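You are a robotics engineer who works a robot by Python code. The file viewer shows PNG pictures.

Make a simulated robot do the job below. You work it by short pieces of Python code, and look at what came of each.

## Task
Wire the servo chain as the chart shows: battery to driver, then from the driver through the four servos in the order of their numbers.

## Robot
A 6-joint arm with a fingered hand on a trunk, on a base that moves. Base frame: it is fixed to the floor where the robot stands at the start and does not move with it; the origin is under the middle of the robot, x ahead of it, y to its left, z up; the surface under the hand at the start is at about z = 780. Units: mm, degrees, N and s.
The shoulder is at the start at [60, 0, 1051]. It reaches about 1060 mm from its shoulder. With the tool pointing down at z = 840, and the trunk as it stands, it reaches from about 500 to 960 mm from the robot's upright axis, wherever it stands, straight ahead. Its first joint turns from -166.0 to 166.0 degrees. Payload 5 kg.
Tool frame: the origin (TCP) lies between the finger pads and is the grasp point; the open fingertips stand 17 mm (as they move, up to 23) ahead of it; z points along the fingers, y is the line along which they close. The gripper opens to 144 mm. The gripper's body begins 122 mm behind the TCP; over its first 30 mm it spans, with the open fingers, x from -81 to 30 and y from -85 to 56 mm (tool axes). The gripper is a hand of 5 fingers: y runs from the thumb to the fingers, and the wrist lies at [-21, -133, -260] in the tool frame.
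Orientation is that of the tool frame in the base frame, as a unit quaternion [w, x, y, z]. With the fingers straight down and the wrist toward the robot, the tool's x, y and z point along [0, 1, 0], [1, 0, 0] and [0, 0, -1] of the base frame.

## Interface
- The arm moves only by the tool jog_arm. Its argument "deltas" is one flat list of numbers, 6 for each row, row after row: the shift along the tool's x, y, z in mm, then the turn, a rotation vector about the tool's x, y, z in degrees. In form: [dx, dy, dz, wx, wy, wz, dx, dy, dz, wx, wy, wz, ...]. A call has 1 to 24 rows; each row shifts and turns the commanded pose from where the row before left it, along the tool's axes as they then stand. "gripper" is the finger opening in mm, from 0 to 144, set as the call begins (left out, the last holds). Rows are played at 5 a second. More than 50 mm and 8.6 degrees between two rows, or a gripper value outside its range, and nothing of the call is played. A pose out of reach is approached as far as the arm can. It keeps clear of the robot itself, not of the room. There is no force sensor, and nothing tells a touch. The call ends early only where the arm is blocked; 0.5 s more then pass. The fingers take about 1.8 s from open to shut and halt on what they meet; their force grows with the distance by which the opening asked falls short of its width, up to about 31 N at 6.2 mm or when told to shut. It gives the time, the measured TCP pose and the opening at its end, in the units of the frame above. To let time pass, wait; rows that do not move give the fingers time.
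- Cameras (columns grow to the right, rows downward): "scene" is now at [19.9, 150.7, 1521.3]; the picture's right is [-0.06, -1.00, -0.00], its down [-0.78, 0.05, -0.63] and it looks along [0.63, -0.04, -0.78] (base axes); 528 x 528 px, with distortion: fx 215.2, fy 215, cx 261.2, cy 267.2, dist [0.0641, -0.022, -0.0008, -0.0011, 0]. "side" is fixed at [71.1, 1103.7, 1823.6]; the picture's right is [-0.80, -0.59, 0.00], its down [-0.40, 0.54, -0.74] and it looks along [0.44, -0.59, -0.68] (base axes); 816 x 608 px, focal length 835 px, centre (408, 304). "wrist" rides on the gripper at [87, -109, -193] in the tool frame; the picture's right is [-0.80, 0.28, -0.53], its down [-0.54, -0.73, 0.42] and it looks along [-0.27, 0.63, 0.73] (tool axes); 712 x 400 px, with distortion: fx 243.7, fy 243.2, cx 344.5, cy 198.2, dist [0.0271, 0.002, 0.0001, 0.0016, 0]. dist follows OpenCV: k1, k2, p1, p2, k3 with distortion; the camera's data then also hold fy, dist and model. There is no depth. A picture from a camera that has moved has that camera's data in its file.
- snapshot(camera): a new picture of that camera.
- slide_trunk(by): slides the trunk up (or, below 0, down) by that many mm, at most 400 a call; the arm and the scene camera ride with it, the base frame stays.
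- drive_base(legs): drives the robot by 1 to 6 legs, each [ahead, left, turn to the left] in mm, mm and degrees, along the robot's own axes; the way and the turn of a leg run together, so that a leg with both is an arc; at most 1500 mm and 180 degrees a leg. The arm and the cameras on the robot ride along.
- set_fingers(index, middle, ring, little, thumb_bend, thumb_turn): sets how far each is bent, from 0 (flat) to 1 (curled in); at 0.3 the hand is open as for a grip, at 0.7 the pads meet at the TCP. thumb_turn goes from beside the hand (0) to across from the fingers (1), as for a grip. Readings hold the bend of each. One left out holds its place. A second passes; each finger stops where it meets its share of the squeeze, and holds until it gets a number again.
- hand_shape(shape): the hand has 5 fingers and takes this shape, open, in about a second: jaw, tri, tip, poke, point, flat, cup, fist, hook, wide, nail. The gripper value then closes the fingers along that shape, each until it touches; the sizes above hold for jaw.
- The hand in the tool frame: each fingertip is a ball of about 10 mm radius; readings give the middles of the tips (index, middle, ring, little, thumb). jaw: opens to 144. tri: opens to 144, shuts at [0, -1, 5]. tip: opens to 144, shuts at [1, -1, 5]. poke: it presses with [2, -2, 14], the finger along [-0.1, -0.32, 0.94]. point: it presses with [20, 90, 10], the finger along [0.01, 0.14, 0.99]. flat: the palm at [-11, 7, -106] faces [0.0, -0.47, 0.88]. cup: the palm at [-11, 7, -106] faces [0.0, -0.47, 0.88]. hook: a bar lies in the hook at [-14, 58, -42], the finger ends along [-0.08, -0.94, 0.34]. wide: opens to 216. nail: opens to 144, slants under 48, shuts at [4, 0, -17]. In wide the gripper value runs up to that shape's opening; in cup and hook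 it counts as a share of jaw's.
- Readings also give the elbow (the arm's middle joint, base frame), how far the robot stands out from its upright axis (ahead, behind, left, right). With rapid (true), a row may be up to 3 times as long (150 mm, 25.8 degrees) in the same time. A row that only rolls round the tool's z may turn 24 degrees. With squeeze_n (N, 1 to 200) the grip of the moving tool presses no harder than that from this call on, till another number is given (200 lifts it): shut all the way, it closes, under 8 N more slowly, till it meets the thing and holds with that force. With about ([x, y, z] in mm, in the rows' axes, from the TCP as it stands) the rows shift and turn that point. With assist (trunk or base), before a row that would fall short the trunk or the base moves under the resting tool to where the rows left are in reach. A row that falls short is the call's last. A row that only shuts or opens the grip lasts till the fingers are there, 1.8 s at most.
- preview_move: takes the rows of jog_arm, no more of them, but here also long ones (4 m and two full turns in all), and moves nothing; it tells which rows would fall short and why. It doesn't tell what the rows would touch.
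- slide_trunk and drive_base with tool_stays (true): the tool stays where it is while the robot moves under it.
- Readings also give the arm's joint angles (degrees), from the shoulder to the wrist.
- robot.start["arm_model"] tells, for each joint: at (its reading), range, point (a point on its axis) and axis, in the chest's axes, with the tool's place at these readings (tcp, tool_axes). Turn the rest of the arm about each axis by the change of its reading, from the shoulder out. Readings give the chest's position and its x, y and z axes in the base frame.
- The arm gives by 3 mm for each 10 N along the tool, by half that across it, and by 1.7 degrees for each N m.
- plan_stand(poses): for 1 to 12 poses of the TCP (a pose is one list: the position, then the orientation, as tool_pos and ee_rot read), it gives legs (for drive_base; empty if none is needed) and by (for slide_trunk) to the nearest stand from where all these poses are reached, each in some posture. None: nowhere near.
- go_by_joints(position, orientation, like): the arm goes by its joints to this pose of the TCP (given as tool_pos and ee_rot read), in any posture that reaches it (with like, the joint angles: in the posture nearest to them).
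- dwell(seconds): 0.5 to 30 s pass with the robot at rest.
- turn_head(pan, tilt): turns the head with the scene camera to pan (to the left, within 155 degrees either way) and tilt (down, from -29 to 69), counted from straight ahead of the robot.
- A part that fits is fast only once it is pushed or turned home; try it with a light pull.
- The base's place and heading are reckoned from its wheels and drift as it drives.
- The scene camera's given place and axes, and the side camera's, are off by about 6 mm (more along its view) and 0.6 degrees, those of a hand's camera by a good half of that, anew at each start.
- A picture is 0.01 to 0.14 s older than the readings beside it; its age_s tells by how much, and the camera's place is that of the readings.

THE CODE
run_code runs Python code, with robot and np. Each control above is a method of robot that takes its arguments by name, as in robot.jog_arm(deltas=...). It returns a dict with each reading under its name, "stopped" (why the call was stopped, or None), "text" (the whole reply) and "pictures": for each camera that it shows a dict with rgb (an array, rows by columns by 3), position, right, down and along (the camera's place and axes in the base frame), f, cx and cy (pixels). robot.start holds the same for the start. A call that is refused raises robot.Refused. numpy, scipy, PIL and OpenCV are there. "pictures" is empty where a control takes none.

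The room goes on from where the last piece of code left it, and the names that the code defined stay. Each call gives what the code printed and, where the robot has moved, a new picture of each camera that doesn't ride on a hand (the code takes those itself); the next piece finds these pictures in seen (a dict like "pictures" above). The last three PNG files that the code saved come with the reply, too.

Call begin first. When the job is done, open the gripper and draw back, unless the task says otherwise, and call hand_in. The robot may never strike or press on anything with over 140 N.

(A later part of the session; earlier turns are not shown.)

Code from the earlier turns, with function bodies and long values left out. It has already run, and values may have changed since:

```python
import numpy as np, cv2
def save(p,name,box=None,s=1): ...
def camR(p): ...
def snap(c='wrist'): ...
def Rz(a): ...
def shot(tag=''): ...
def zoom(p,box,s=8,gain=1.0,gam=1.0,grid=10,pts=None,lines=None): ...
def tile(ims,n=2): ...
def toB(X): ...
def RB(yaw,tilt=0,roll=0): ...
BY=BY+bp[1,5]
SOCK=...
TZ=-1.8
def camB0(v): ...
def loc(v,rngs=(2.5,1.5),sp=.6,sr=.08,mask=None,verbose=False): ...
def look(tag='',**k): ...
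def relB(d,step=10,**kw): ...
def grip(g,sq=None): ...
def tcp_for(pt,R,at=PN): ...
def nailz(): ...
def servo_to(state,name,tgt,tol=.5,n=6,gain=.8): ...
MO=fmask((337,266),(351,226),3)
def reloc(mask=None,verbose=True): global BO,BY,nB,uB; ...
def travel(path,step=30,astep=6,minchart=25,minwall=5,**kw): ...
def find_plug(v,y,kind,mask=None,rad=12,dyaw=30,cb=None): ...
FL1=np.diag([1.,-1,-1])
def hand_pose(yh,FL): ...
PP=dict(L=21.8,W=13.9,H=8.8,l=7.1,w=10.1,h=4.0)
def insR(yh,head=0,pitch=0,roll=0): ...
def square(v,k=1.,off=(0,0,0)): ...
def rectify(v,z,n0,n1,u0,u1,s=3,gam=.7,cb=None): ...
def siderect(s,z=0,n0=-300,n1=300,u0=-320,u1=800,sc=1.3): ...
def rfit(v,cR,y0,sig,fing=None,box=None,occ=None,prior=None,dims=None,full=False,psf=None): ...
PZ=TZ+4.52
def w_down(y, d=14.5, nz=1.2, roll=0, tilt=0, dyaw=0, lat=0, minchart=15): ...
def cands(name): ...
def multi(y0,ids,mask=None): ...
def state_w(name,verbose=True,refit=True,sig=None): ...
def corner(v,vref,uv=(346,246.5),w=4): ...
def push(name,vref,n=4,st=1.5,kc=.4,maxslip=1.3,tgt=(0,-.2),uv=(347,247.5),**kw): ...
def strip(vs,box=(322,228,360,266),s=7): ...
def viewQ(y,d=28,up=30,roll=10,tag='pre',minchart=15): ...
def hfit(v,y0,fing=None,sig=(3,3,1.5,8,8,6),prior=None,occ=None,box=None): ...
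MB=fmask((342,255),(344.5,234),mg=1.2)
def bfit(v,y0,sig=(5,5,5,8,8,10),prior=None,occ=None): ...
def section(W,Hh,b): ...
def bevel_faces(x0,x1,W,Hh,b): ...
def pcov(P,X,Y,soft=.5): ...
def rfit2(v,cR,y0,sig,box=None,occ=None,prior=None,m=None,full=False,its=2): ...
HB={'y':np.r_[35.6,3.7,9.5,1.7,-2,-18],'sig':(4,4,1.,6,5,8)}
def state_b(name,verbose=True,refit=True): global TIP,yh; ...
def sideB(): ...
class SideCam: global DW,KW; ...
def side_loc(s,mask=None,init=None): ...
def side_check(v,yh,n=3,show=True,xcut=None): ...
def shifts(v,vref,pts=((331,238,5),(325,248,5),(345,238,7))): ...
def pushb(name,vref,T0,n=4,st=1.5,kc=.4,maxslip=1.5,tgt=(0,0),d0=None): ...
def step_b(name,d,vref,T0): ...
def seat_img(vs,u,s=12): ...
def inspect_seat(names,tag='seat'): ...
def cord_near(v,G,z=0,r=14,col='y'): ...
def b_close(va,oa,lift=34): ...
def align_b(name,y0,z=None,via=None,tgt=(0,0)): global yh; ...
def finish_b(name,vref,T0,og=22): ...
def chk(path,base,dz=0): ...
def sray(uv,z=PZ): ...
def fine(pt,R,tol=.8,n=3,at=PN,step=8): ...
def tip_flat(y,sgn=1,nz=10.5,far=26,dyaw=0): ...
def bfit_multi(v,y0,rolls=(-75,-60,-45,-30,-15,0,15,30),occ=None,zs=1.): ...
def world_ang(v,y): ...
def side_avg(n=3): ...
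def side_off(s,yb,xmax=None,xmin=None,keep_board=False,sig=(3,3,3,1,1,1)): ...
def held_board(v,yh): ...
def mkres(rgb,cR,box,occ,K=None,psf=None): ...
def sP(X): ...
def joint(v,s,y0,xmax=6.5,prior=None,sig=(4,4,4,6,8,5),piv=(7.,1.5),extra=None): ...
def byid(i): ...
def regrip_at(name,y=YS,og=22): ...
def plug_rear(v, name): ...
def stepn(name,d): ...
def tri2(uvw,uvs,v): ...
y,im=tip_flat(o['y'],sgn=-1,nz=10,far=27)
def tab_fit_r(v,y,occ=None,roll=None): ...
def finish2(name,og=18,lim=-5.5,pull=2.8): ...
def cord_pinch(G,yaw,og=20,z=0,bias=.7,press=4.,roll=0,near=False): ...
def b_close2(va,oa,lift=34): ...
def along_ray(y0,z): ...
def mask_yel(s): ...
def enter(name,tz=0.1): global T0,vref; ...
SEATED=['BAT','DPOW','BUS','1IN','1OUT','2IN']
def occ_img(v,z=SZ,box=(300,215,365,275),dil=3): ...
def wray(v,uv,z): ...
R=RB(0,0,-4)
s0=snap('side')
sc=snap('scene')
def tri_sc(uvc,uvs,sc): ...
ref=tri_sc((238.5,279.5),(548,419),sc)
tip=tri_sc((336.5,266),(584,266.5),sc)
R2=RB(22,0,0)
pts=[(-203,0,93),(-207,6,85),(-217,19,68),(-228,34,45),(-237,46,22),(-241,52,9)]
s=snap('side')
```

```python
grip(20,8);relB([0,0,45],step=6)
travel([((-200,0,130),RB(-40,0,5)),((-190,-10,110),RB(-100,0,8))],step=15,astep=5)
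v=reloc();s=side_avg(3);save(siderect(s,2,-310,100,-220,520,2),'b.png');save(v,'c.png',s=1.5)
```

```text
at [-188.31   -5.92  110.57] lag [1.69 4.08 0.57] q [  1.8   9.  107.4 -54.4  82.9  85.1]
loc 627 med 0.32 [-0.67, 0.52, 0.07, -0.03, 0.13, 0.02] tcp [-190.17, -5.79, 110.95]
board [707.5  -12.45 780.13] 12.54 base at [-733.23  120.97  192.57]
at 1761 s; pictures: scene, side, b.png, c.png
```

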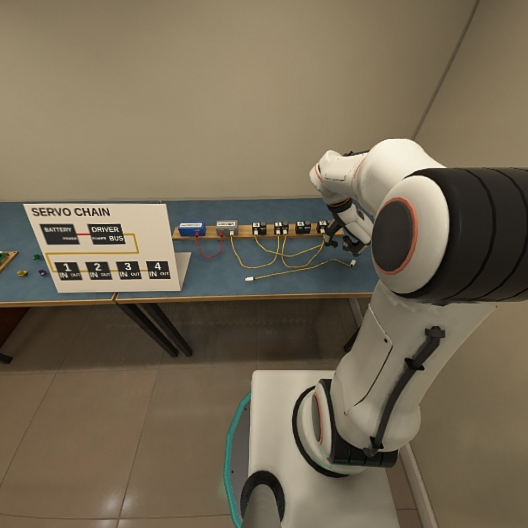

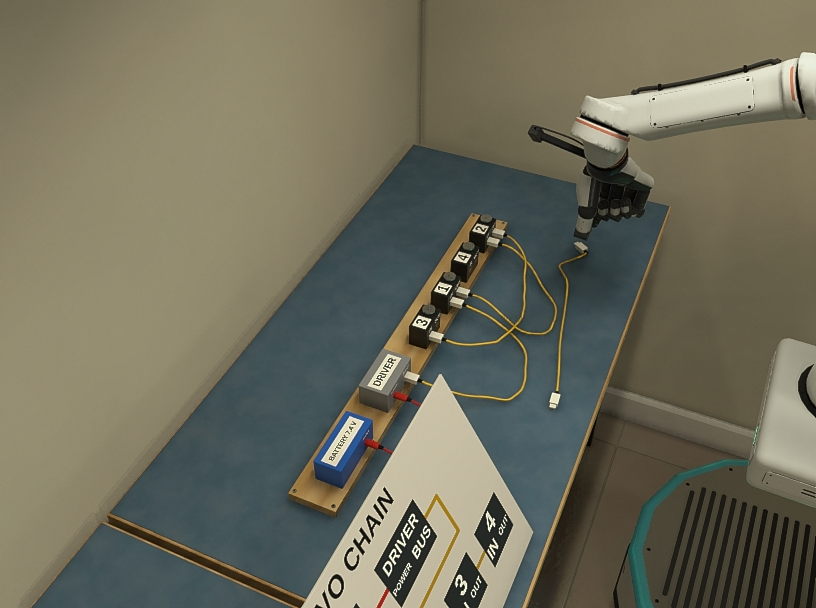

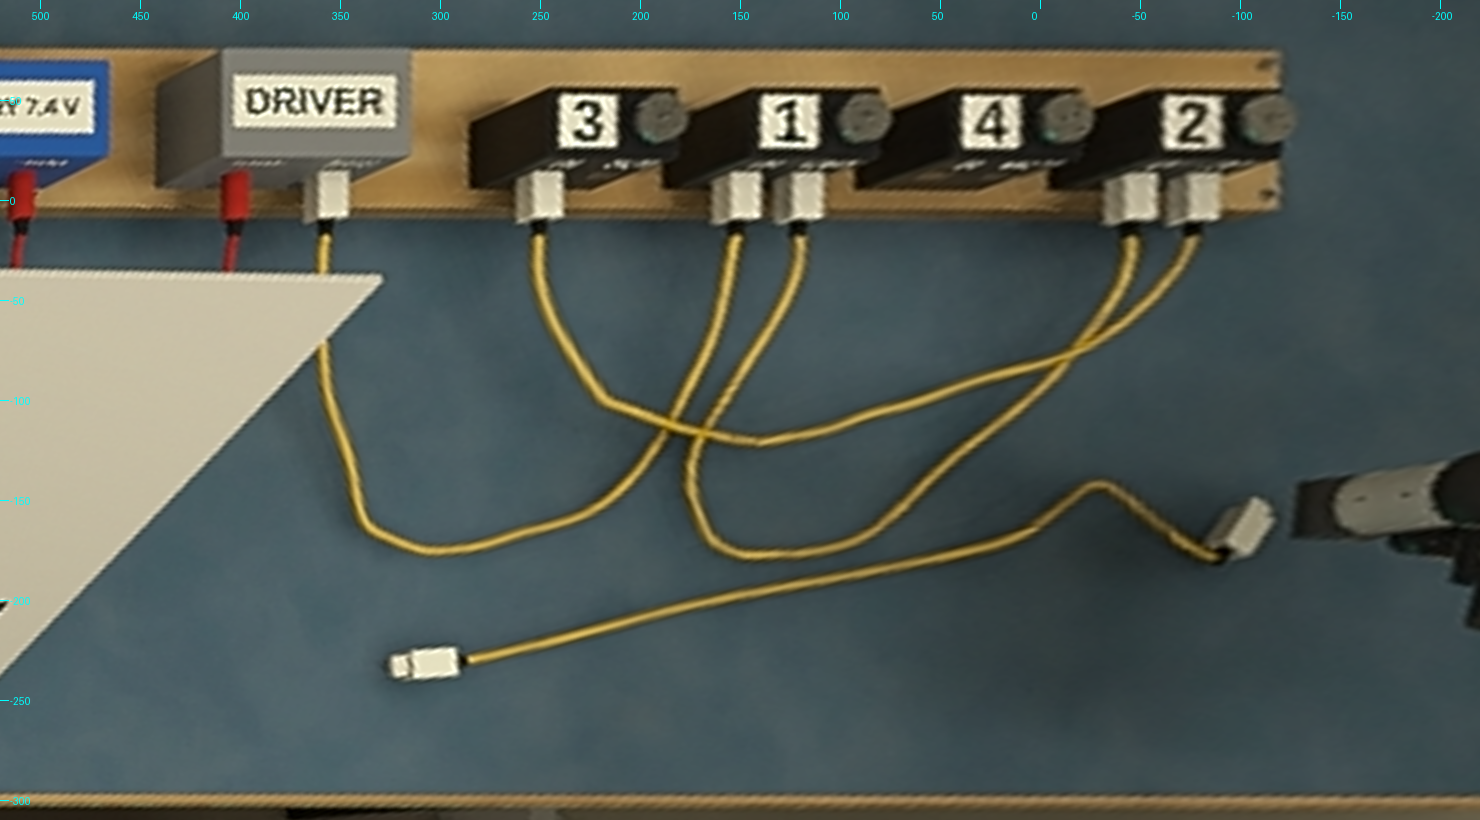

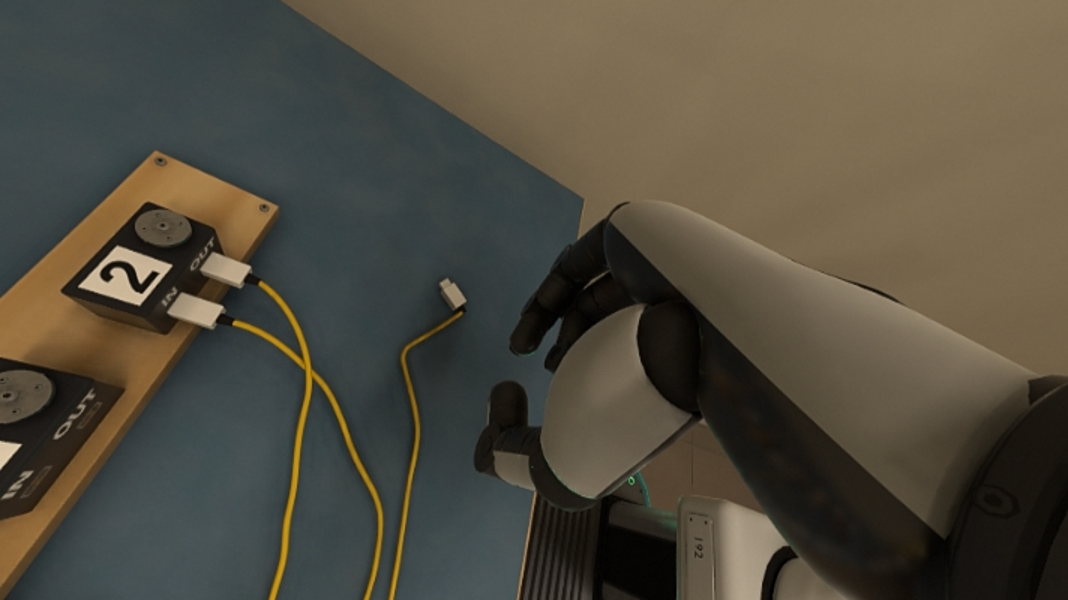

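```python
travel([((-220,150,110),RB(-40,0,8)),((-232,280,80),RB(2,0,10))],step=20,astep=5);grip(24,8)
v,o=viewQ(np.r_[-232,317,PZ,92,0,0],roll=10)
save(zoom(v,(260,190,380,310),7,gam=.6),'b.png')
```

```text
at [-232.16  284.97   80.27] lag [-0.16  4.97  0.27] q [-23.   -3.6 126.1 -25.8  38.3  21. ]
at [-230.8   284.16   24.37] lag [0.43 4.85 0.36] q [-22.8   1.6 129.5 -28.   28.6  29. ]
 roll 0 inl 80 of 96 med 0.08 [-231.4   320.05    2.71   94.19   -0.18   -0.13]
 roll 90 inl 40 of 62 med 0.31 [-230.86  321.56    5.15   93.12   -0.03   91.63]
[-231.47  320.19    2.72   94.24    0.     -0.  ] rms 8.2
at 1770 s; pictures: scene, side, b.png
```

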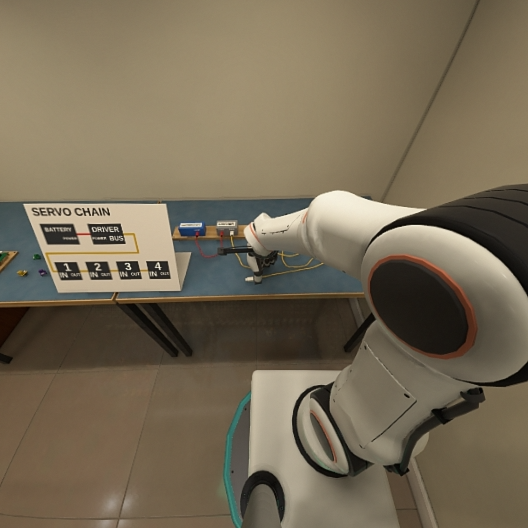

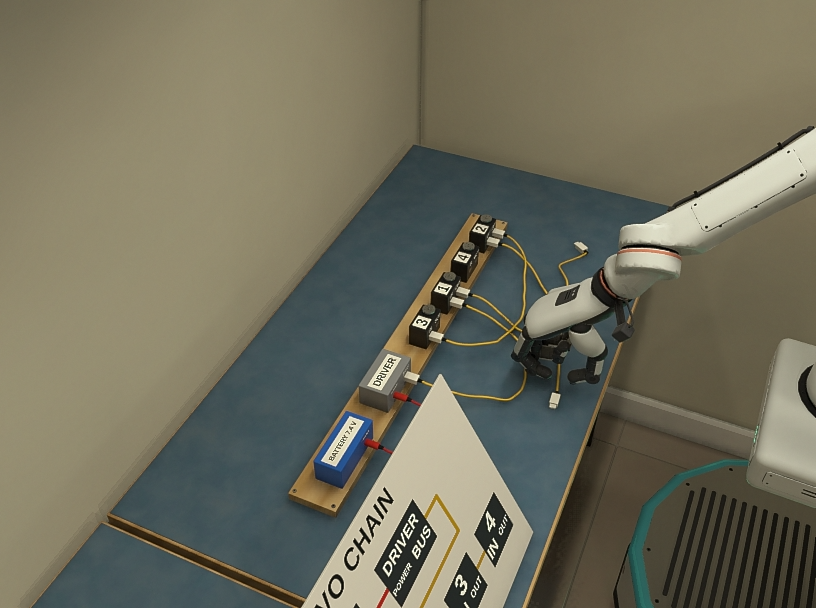

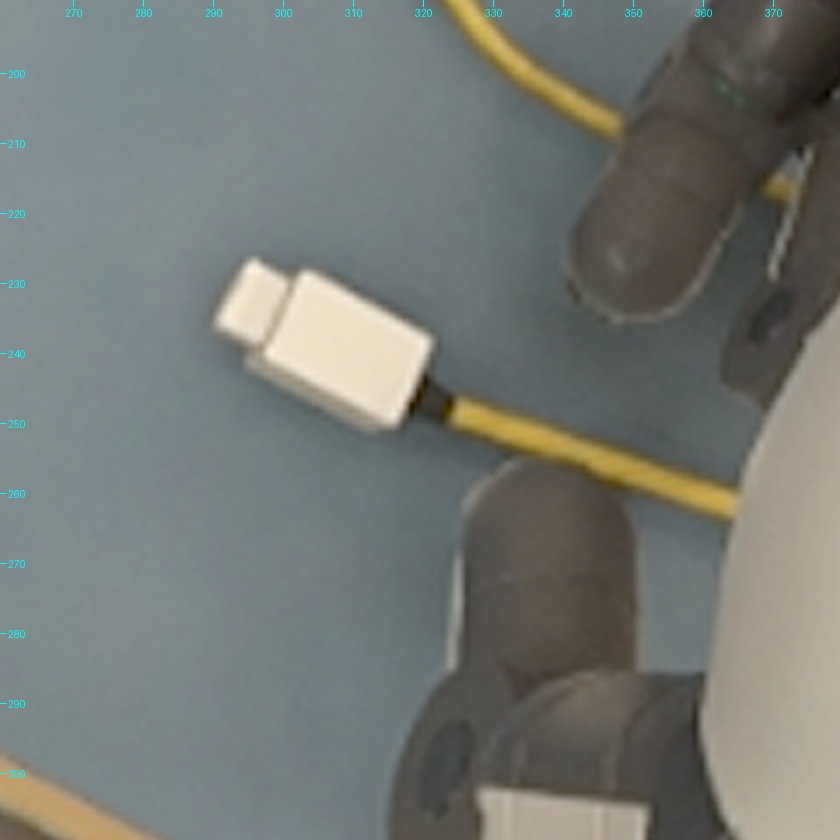

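```python
va,oa=w_down(o['y'],d=28.5,nz=1.3,roll=10)
vb,vc,oc=b_close2(va,oa,lift=30)
save(tile([zoom(x,(285,205,365,275),7,gam=.6) for x in (va,vb,vc)],3),'b.png')
```

```text
at [-229.44  291.64   11.77] lag [ 0.19  3.6  -0.24] q [-23.1   3.6 129.3 -26.4  26.   27.6]
nail [-229.21  291.7     3.76] lag [0.93 2.26 3.39] plug [-231.21  319.92    2.72   94.22] rms 7.2 in tool [32.1   1.24  4.97  0.22 -0.16 -9.41]
shut [34.5, 2.3, 7.5, 3.3, 0.9, -11.4] rms 5.4 fing [] gap 0.0
lift [34.6, 2.4, 7.5, 3.2, 0.9, -12.3] rms 5.6 fing [] gap 0.0
at 1782 s; pictures: scene, side, b.png
```

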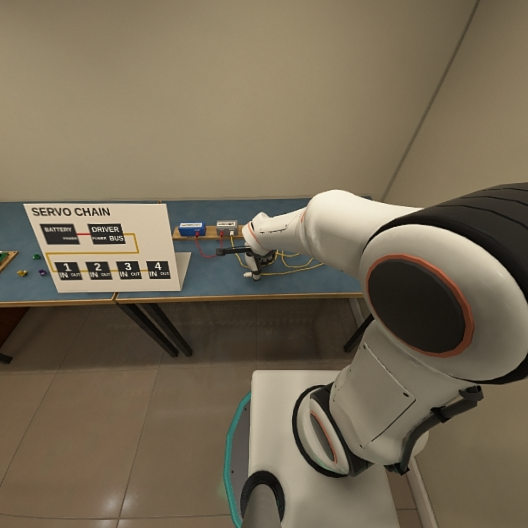

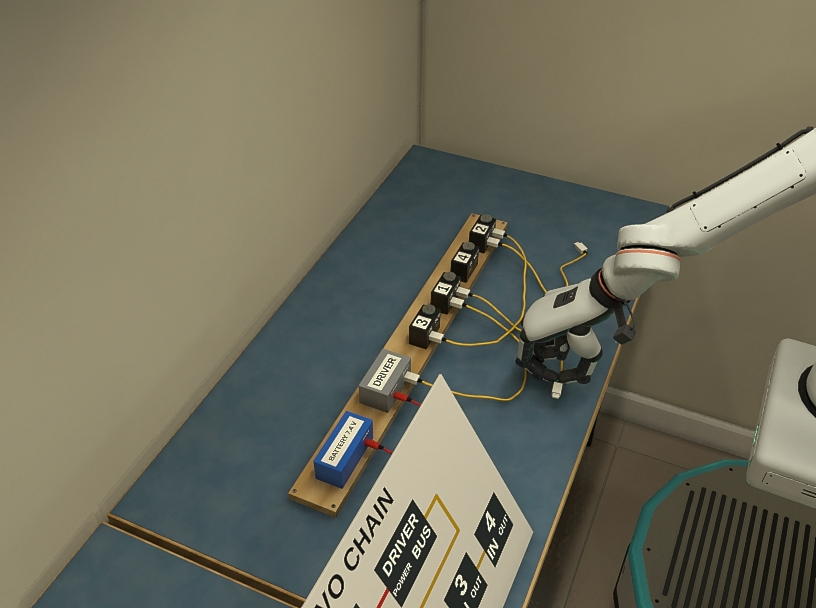

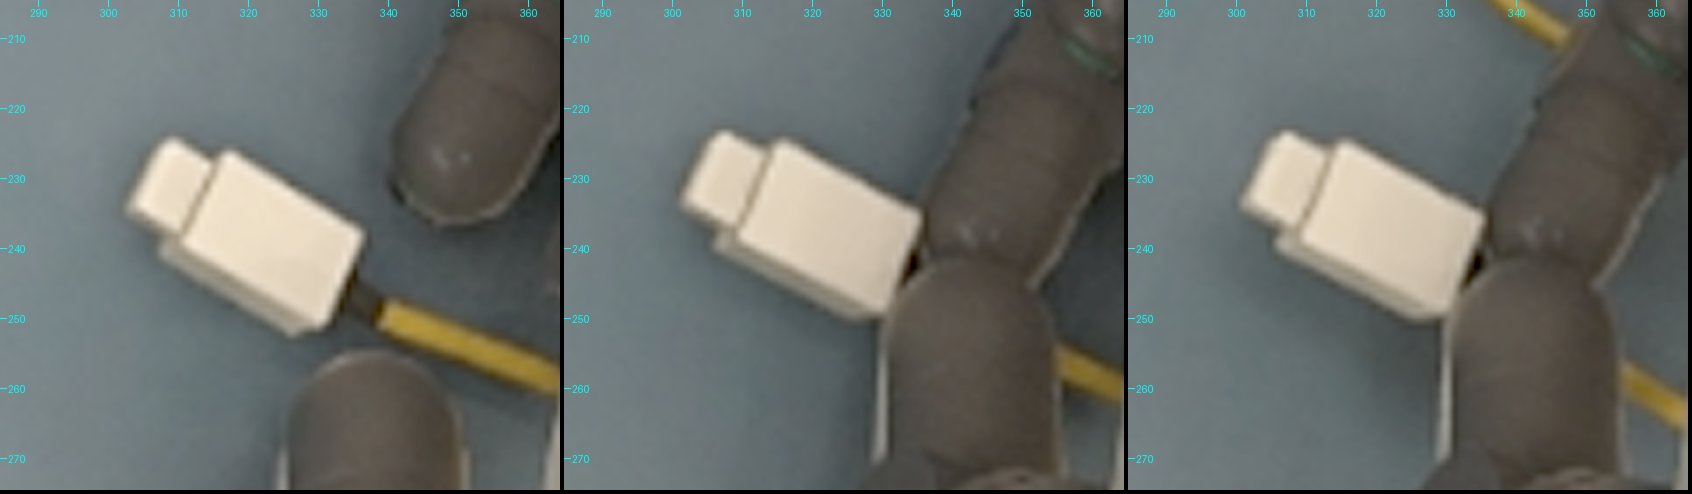

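```python
y0=along_ray(oc['y'],5.5);yh=y0
HB.update(y=y0.copy(),prior=y0.copy(),sig=(4,4,.15,6,4,8))
R=insR(yh,0,0,9);Fh,Rh=hand_pose(yh,FL1);T=Fh+Rh[:,0]*PP['l']
travel([((-215,280,68),RB(-2,0,10)),((-160,262,72),RB(-35,0,12)),(tcp_for([-60,253,62],R,T),R),(tcp_for([-36,253,48],R,T),R)],step=6,astep=2)
v,e=state_b('3OUT');s=side_avg(4)
yj,im=joint(v,s,HB['y'],xmax=5.5,piv=(5.5,3),extra=mask_yel(s));print(np.round(held_board(v,yj),1));save(im,'b.png');save(v,'c.png',s=1.5)
```

```text
at [-76.7  258.48  43.57] lag [0.24 2.68 0.97] q [-17.7  31.   84.4 -39.4  84.1  90.9]
627 tip [-35.9, 0.1, 12.0] ypr [-0.1, -1.6, 8.2] yh [34.2, 1.2, 5.5, 3.8, -0.9, -13.4] tcp [-77.4, 2.9, 6.6] rms 5.0 lag [0.2, 2.7, 1.0]
joint [35.3, 3.1, 8.7, 4.3, -1.5, -15.3] sd [0.1, 0.1, 0.2, 1.0, 1.3, 1.2] rms [5.  6.5] pivot z 8.1
[-42.1 255.6  50.7   0.2  -2.3   6.3]
at 1796 s; pictures: scene, side, b.png, c.png
```

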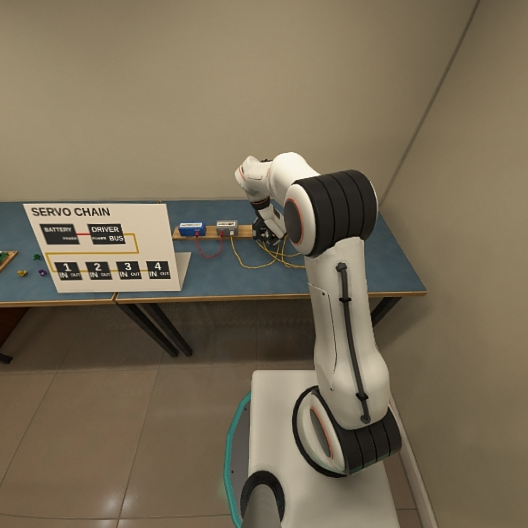

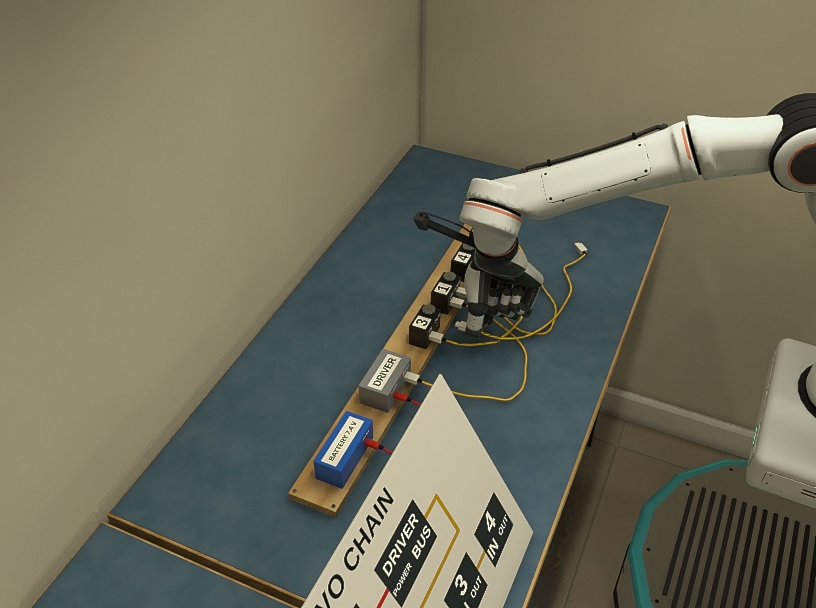

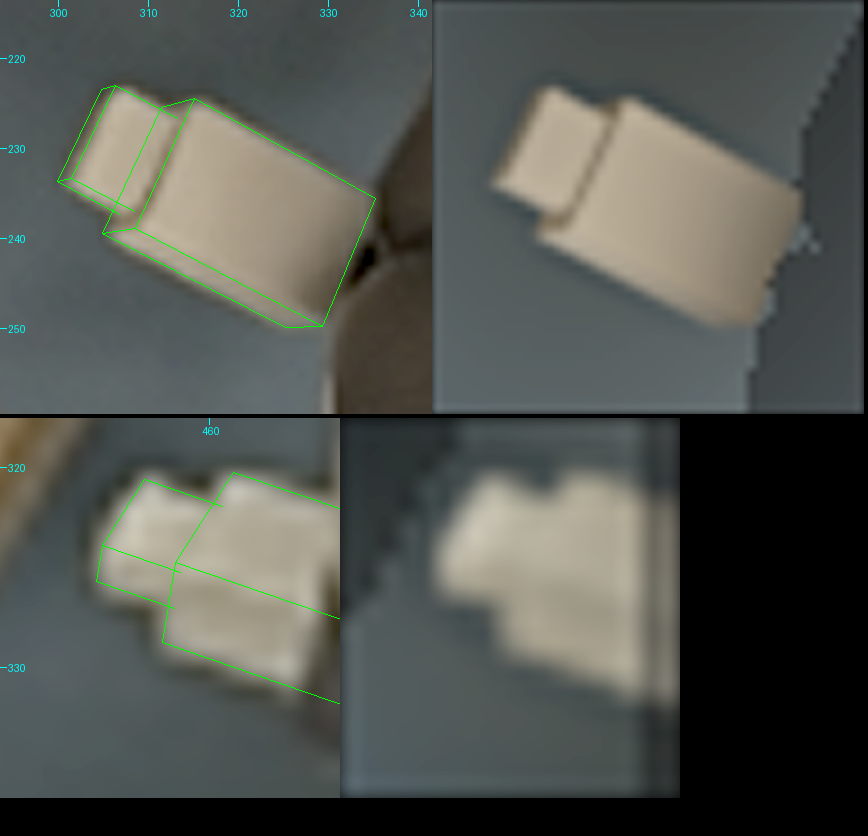

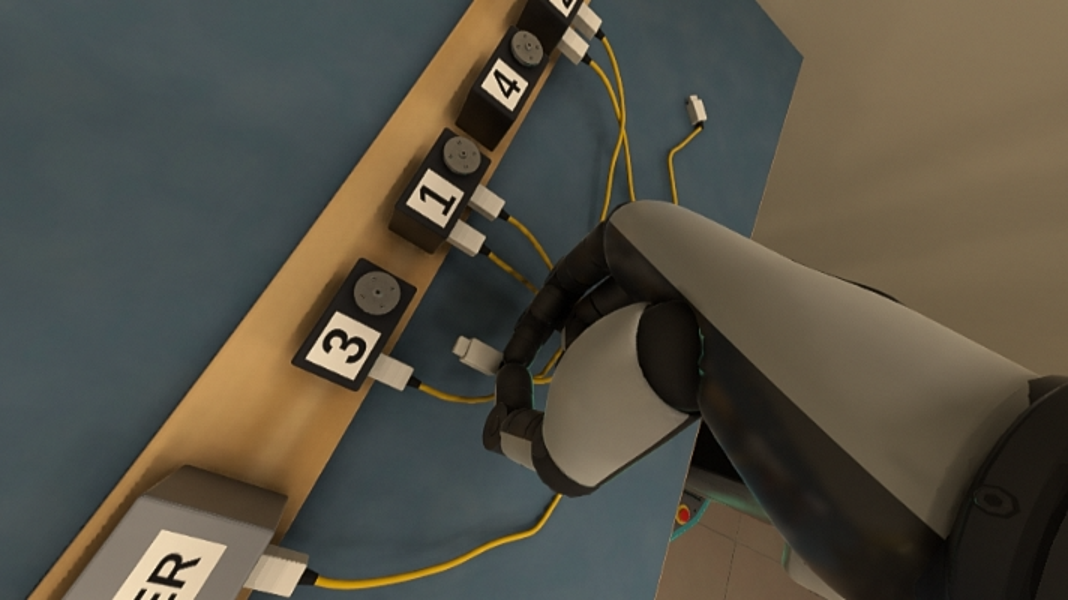

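```python
HB.update(y=yj.copy(),prior=yj.copy(),sig=(3,3,.1,5,1.5,2))
v,e=state_b('3OUT');square(v,off=(0,0,3))
v,e=servo_to(state_b,'3OUT',[-26,0,.5],tol=.9,n=2)
s=side_avg(4);yj2,im=joint(v,s,HB['y'],xmax=4.6,piv=(7.5,3),extra=mask_yel(s));print(np.round(held_board(v,yj2),1));save(im,'b.png')
w=dict(v);loc(w,mask=MB,verbose=True,sp=3,sr=.6,rngs=(4,2.5,1.5));w=dict(v);loc(w,mask=MB,verbose=True,sp=3,sr=.08,rngs=(4,2.5,1.5))
```

```text
628 tip [-34.8, 0.6, 15.7] ypr [-0.1, -2.2, 6.0] yh [35.2, 3.1, 8.7, 4.0, -1.5, -15.6] tcp [-77.4, 2.9, 6.6] rms 5.3 lag [0.2, 2.7, 1.0]
629 tip [-34.6, 0.8, 15.5] ypr [-0.2, 0.5, 3.3] yh [35.2, 3.1, 8.7, 3.6, -1.0, -15.3] tcp [-77.5, 2.7, 7.9] rms 4.8 lag [0.2, 4.3, 0.0]
630 tip [-26.2, 0.8, 0.7] ypr [-0.0, -0.2, 3.8] yh [35.3, 3.0, 8.7, 4.0, -1.6, -14.8] tcp [-69.2, 2.7, -7.0] rms 4.5 lag [-1.0, 4.0, -0.1]
joint [35.3, 3.0, 8.7, 4.2, -1.9, -15.3] sd [0.1, 0.1, 0.2, 1.0, 1.5, 1.2] rms [4.5 7.6] pivot z 7.8
[-33.6 255.8  35.9   0.1  -0.6   3.4]
loc 909 med 0.23 [6.34, -0.06, -1.13, -0.02, 1.63, 0.08] tcp [-68.81, 257.75, 30.4]
loc 917 med 0.34 [0.7, -0.1, -0.82, -0.01, 0.22, 0.1] tcp [-69.21, 257.71, 28.22]
at 1800 s; pictures: scene, side, b.png
```

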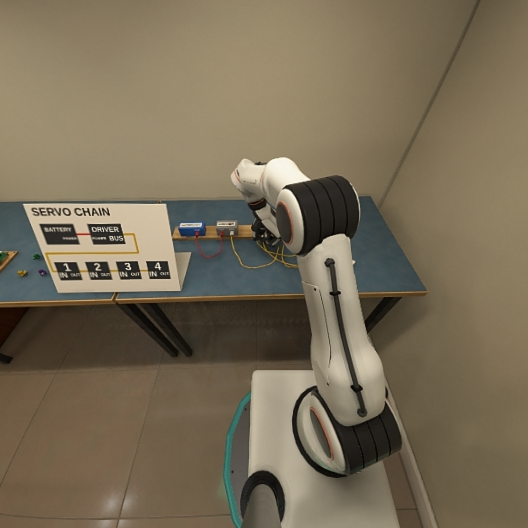

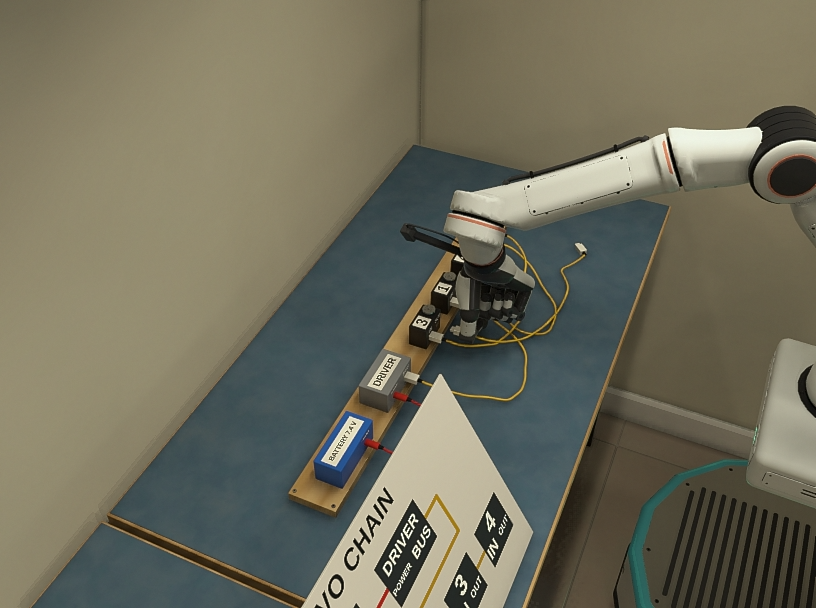

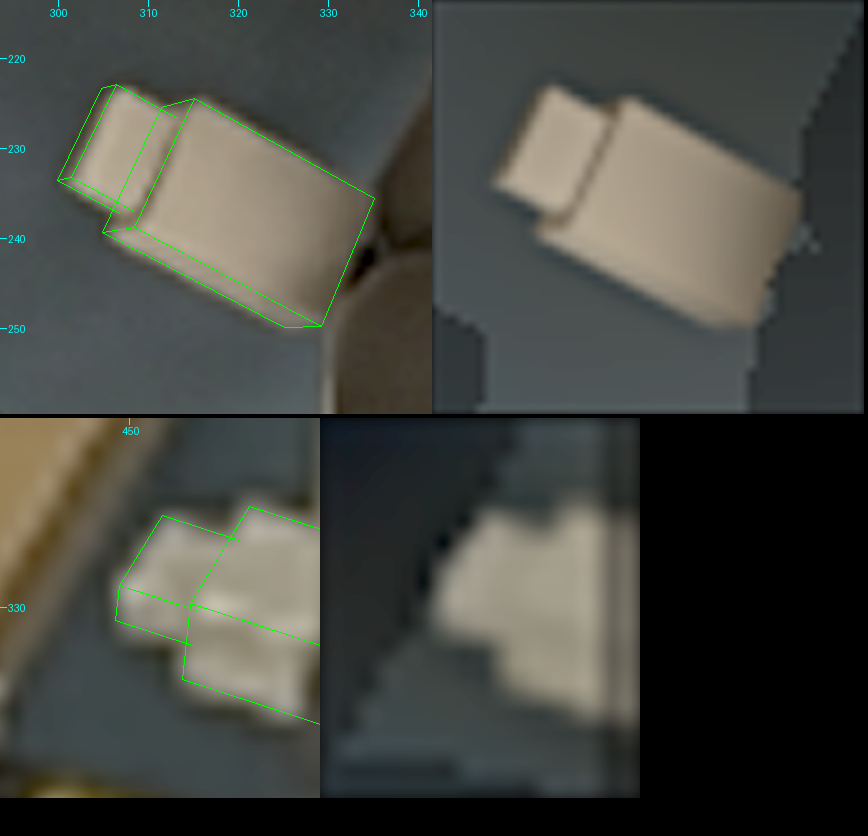

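```python
square(v,off=(0,0,1));v,e=state_b('3OUT')
save(enter('3OUT'),'b.png')
```

```text
631 tip [-25.5, -0.7, 0.8] ypr [-0.1, 0.5, 0.7] yh [35.3, 3.0, 8.7, 3.8, -1.2, -15.0] tcp [-68.5, 0.9, -6.7] rms 4.3 lag [1.5, 2.0, 0.9]
632 tip [-25.5, -0.7, 0.8] ypr [-0.1, 0.6, 0.8] yh [35.3, 3.0, 8.7, 3.8, -1.1, -14.8] tcp [-68.5, 0.9, -6.7] rms 4.6 lag [1.5, 2.0, 0.9]
633 tip [-9.0, 0.6, -0.2] ypr [-0.0, 0.2, 0.5] yh [35.2, 3.0, 8.7, 3.9, -1.3, -15.1] tcp [-51.9, 2.1, -7.8] rms 3.9 lag [0.2, 2.5, 0.3]
634 tip [-9.0, 0.6, -0.2] ypr [-0.1, 0.2, 0.6] yh [35.2, 3.0, 8.7, 3.9, -1.4, -15.1] tcp [-51.9, 2.1, -7.8] rms 4.4 lag [0.1, 2.6, 0.3]
635 tip [-2.2, 0.7, -0.3] ypr [-0.1, 0.4, 0.4] yh [34.8, 2.8, 8.7, 3.8, -1.3, -15.2] tcp [-44.8, 2.4, -7.8] rms 5.7 lag [0.6, 2.3, -0.2]
636 tip [-2.4, 0.6, 0.7] ypr [-0.1, 0.4, 0.5] yh [34.8, 2.9, 8.7, 3.9, -1.3, -15.1] tcp [-44.9, 2.3, -6.8] rms 5.1 lag [0.4, 3.8, 0.3]
637 tip [-2.5, -0.2, -0.7] ypr [-0.0, 0.4, 0.4] yh [34.9, 2.9, 8.7, 3.9, -1.2, -15.2] tcp [-45.1, 1.5, -8.2] rms 5.2 lag [-0.3, 4.1, -0.7]
638 tip [-2.6, -0.2, -0.7] ypr [-0.1, 0.4, 0.5] yh [34.8, 2.9, 8.7, 3.8, -1.2, -15.1] tcp [-45.1, 1.5, -8.2] rms 4.8 lag [-0.5, 4.0, -1.2]
639 tip [-2.0, -0.1, 0.2] ypr [0.5, 0.4, 0.7] yh [34.7, 3.1, 8.7, 4.4, -1.1, -14.9] tcp [-44.4, 1.3, -7.4] rms 5.3 lag [0.4, 4.3, -0.2]
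640 rigid tip [-0.5 -0.3 -0. ] shift [[0.0, 0.0], [0.1, 0.1], [-0.0, -0.0]] slip 0.1 depth -0.6 lag [ 0.2  2.5 -0.6]
641 rigid tip [ 0.4 -0.4 -0.4] shift [[0.0, 0.1], [0.2, 0.1], [-0.0, 0.0]] slip 0.1 depth 0.3 lag [-0.8  1.9 -0.9]
642 rigid tip [ 1.1 -0.1  0.4] shift [[0.2, 0.3], [0.2, 0.2], [-0.0, -0.0]] slip 0.3 depth 0.8 lag [-0.9  2.9 -0.4]
643 rigid tip [ 3.2  0.5 -0.5] shift [[0.6, 0.8], [0.4, 0.1], [0.0, 0.0]] slip 0.6 depth 2.6 lag [-0.   3.5 -1.5]
644 rigid tip [ 3.9  0.4 -0.1] shift [[0.6, 1.2], [0.2, -0.1], [0.1, -0.0]] slip 0.6 depth 3.3 lag [-2.3  2.9 -0.4]
645 rigid tip [ 6.9 -0.2  0.9] shift [[0.4, 0.9], [-0.2, 0.4], [0.1, -0.0]] slip 0.4 depth 6.5 lag [ 0.9  3.3 -0.4]
646 rigid tip [ 7.4 -0.2  0.5] shift [[0.4, 1.2], [-0.1, 0.5], [0.1, -0.0]] slip 0.5 depth 6.9 lag [-0.8  2.7 -0.7]
at 1817 s; pictures: scene, side, b.png
```

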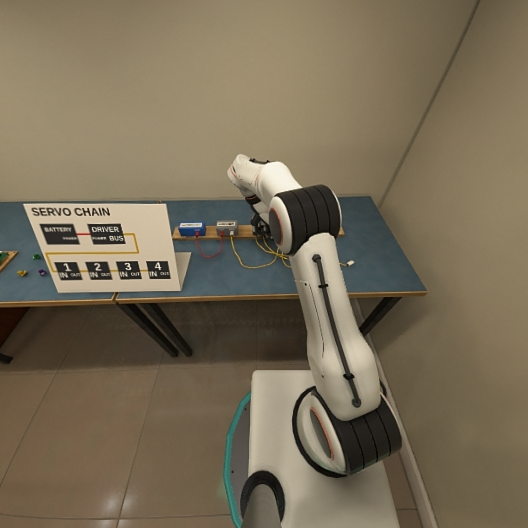

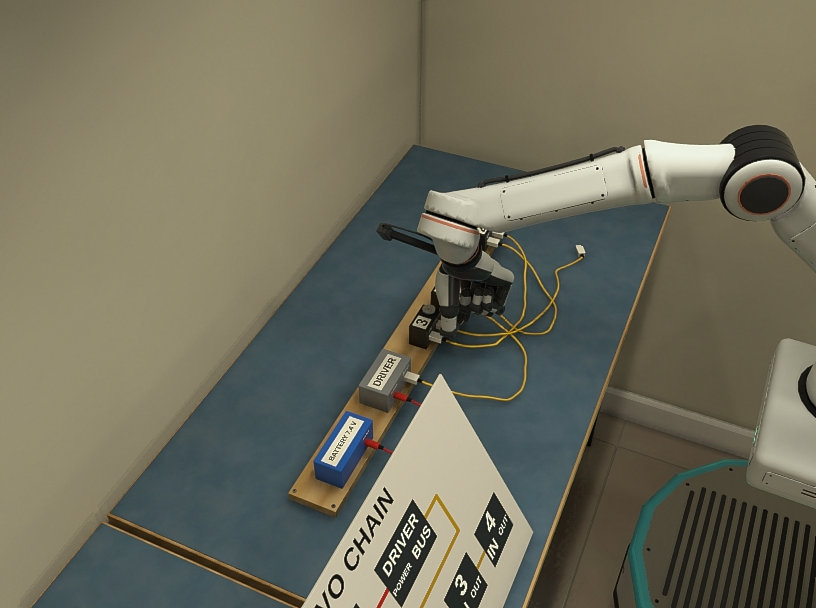

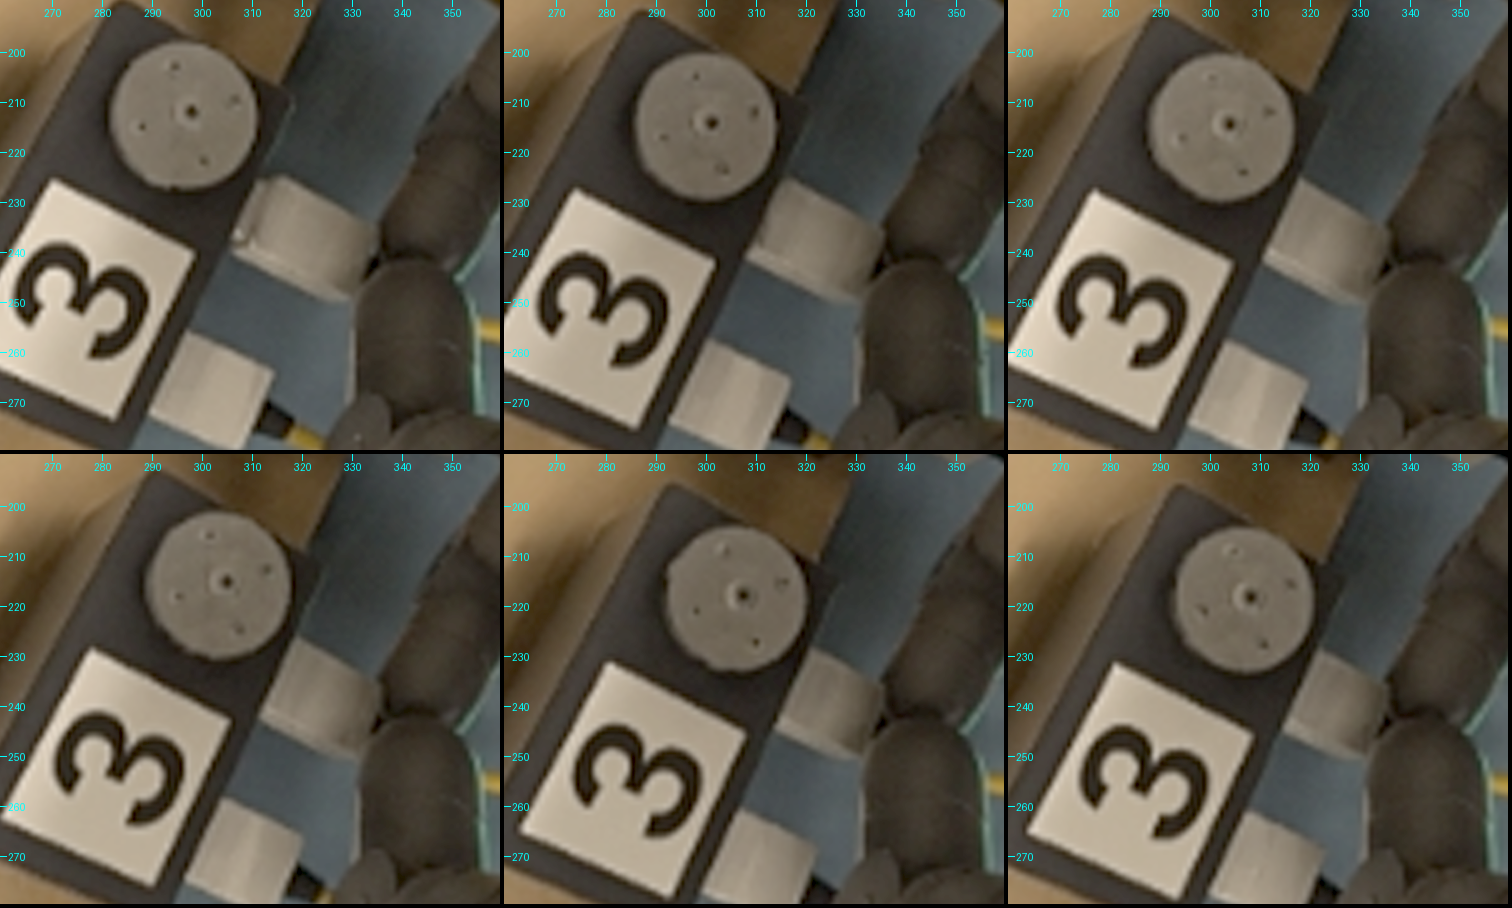

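```python
vs=finish2('3OUT',og=16,lim=-4,pull=3.);SEATED.append('3OUT')
v=inspect_seat(['3OUT','3IN']);print([round(plug_rear(v,n),1) for n in ('3OUT','3IN','1IN','1OUT','BUS')])
save(np.hstack([seat_img([v],SOCK[n],12) for n in ('3IN','3OUT')]),'b.png')
travel([((-60,100,130),RB(-40,0,8)),((-170,-10,120),RB(-100,0,10))],step=20,astep=5)
v=look('map',mask=MO,verbose=True);save(rectify(v,2,-300,60,-200,220,3),'c.png')
```

```text
647 tcp [-34.6   1.3  -7.5] rear -22.8 lag [-1.8  2.9 -1. ]
648 tcp [-34.1   1.4  -7.5] rear -23.0 lag [-4.2  3.2  0. ]
649 tcp [-34.4   1.3  -7.4] rear -23.0 lag [-2.3  3.1  0.2]
650 tcp [-35.3   0.7  -7.4] rear -22.8 lag [ 0.1  3.2 -0.6]
651 tcp [-36.3   0.7  -7.2] rear -22.9 lag [ 0.3  2.8 -0.6]
652 tcp [-37.3   0.6  -7.4] rear -23.1 lag [ 0.5  2.  -0.7]
653 tcp [-37.4   0.9  -7.6] rear -22.9 lag [-1.5  2.3 -0.9]
654 tcp [-36.2   1.1  -7.8] rear -22.8 lag [-1.1  3.7 -1.1]
655 tcp [-35.3   1.   -7.1] rear -22.8 lag [-3.2  2.3  1.5]
656 tcp [-34.7   1.1  -7.3] rear -22.9 lag [-4.7  2.3  1.3]
rear -23.300000000000104
at [ 35.48 213.34  98.97] lag [ 0.48  3.34 -1.03] q [ -7.   33.2  74.4 -12.1  53.1 -17.5]
loc 1094 med 0.37 [-0.1, 0.44, -0.32, -0.01, 0.12, 0.13] tcp [34.65, 213.68, 98.16]
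[np.float64(-22.7), np.float64(-22.7), np.float64(-22.7), np.float64(-22.8), np.float64(-22.7)]
at [-171.11   -7.47  119.47] lag [-1.11  2.53 -0.53] q [  2.8  11.4 102.8 -53.   84.4  82.1]
loc 679 med 0.40 [0.89, 0.19, -1.01, -0.01, 0.12, -0.02] tcp [-170.54, -7.97, 118.48]
at 1846 s; pictures: scene, side, b.png, c.png
```

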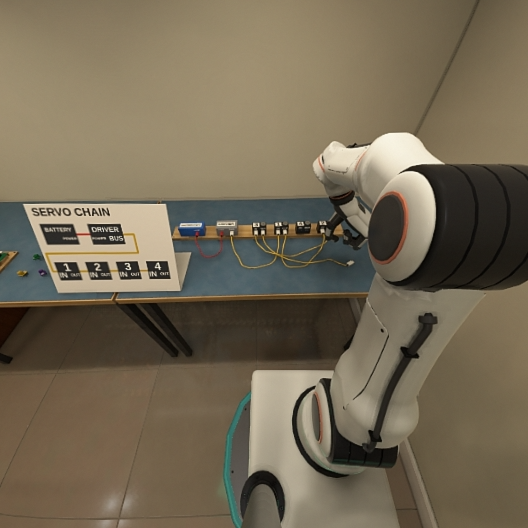

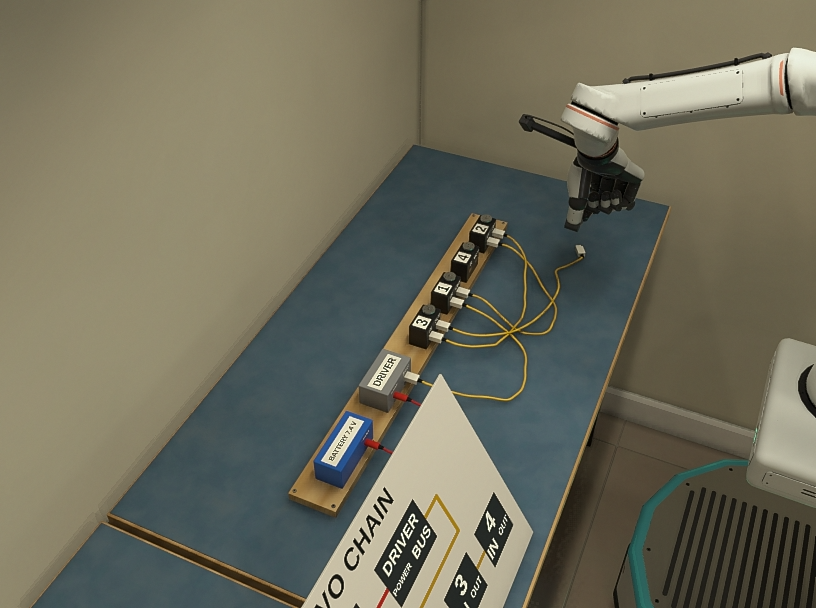

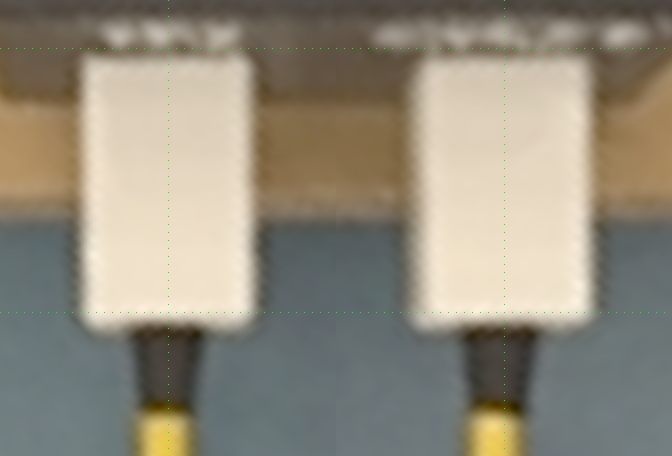

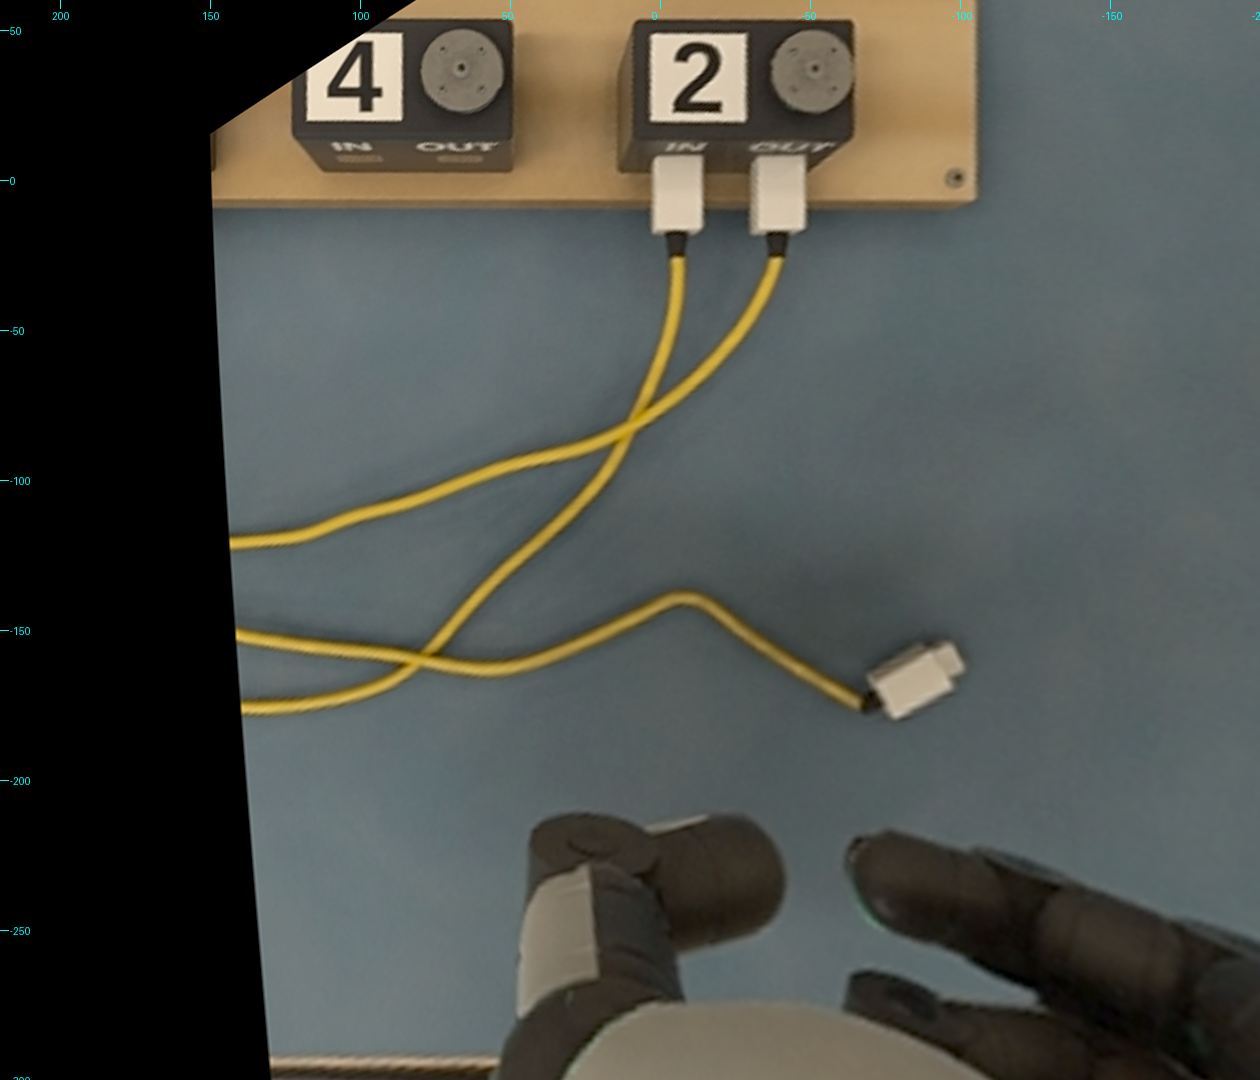

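```python
grip(24,8)
Rg=RB(-150,0,10);travel([((-185,-50,100),RB(-130,0,10)),(tcp_for([-180,-62,45],Rg),Rg)],step=15,astep=5)
v=look('A2',mask=MO,verbose=True);s=side_avg(3)
for r0 in (0,-30,30,-60,60,90):
    r=np.radians(r0);z=TZ+7*abs(np.sin(r))+4.5*abs(np.cos(r))
    y=find_plug(v,np.r_[-161,-93,z,-62,0,r0],'white') if r0==0 else np.r_[y[:2],z,y[3],0,r0]
    o2=rfit(v,camB0(v),np.r_[y[:2],z,y[3],0,r0],[5,5,1,12,6,20],occ=MO,full=True);print(r0,np.round(o2['y'],1),round(o2['rms'],1))
save(np.hstack([zoom(v,(250,170,390,330),5,gam=.6),zoom(s,(530,220,610,310),9,gam=.7)[:800]]),'b.png')
```

```text
at [-182.1   -56.86   38.97] lag [-0.72  1.66 -0.04] q [ 10.   26.7  93.4 -47.5  97.9 114.6]
loc 43 med 0.08 [-0.3, 0.36, -0.09, 0.03, 0.02, 0.01] tcp [-182.69, -56.07, 38.43]
0 [-161.3  -92.2    2.7  -59.7   -1.6   -1.1] 8.6
-30 [-160.3  -92.4    5.1  -59.4   -2.7   -0.9] 8.9
30 [-161.   -92.6    4.8  -61.6    7.1   44.8] 10.9
-60 [-160.6  -92.5    5.7  -61.8    8.4  -79.6] 11.0
60 [-160.8  -92.7    5.6  -61.9    7.    45.3] 10.8
90 [-161.1  -92.5    4.3  -61.8    7.5  101.2] 10.8
at 1851 s; pictures: scene, side, b.png
```

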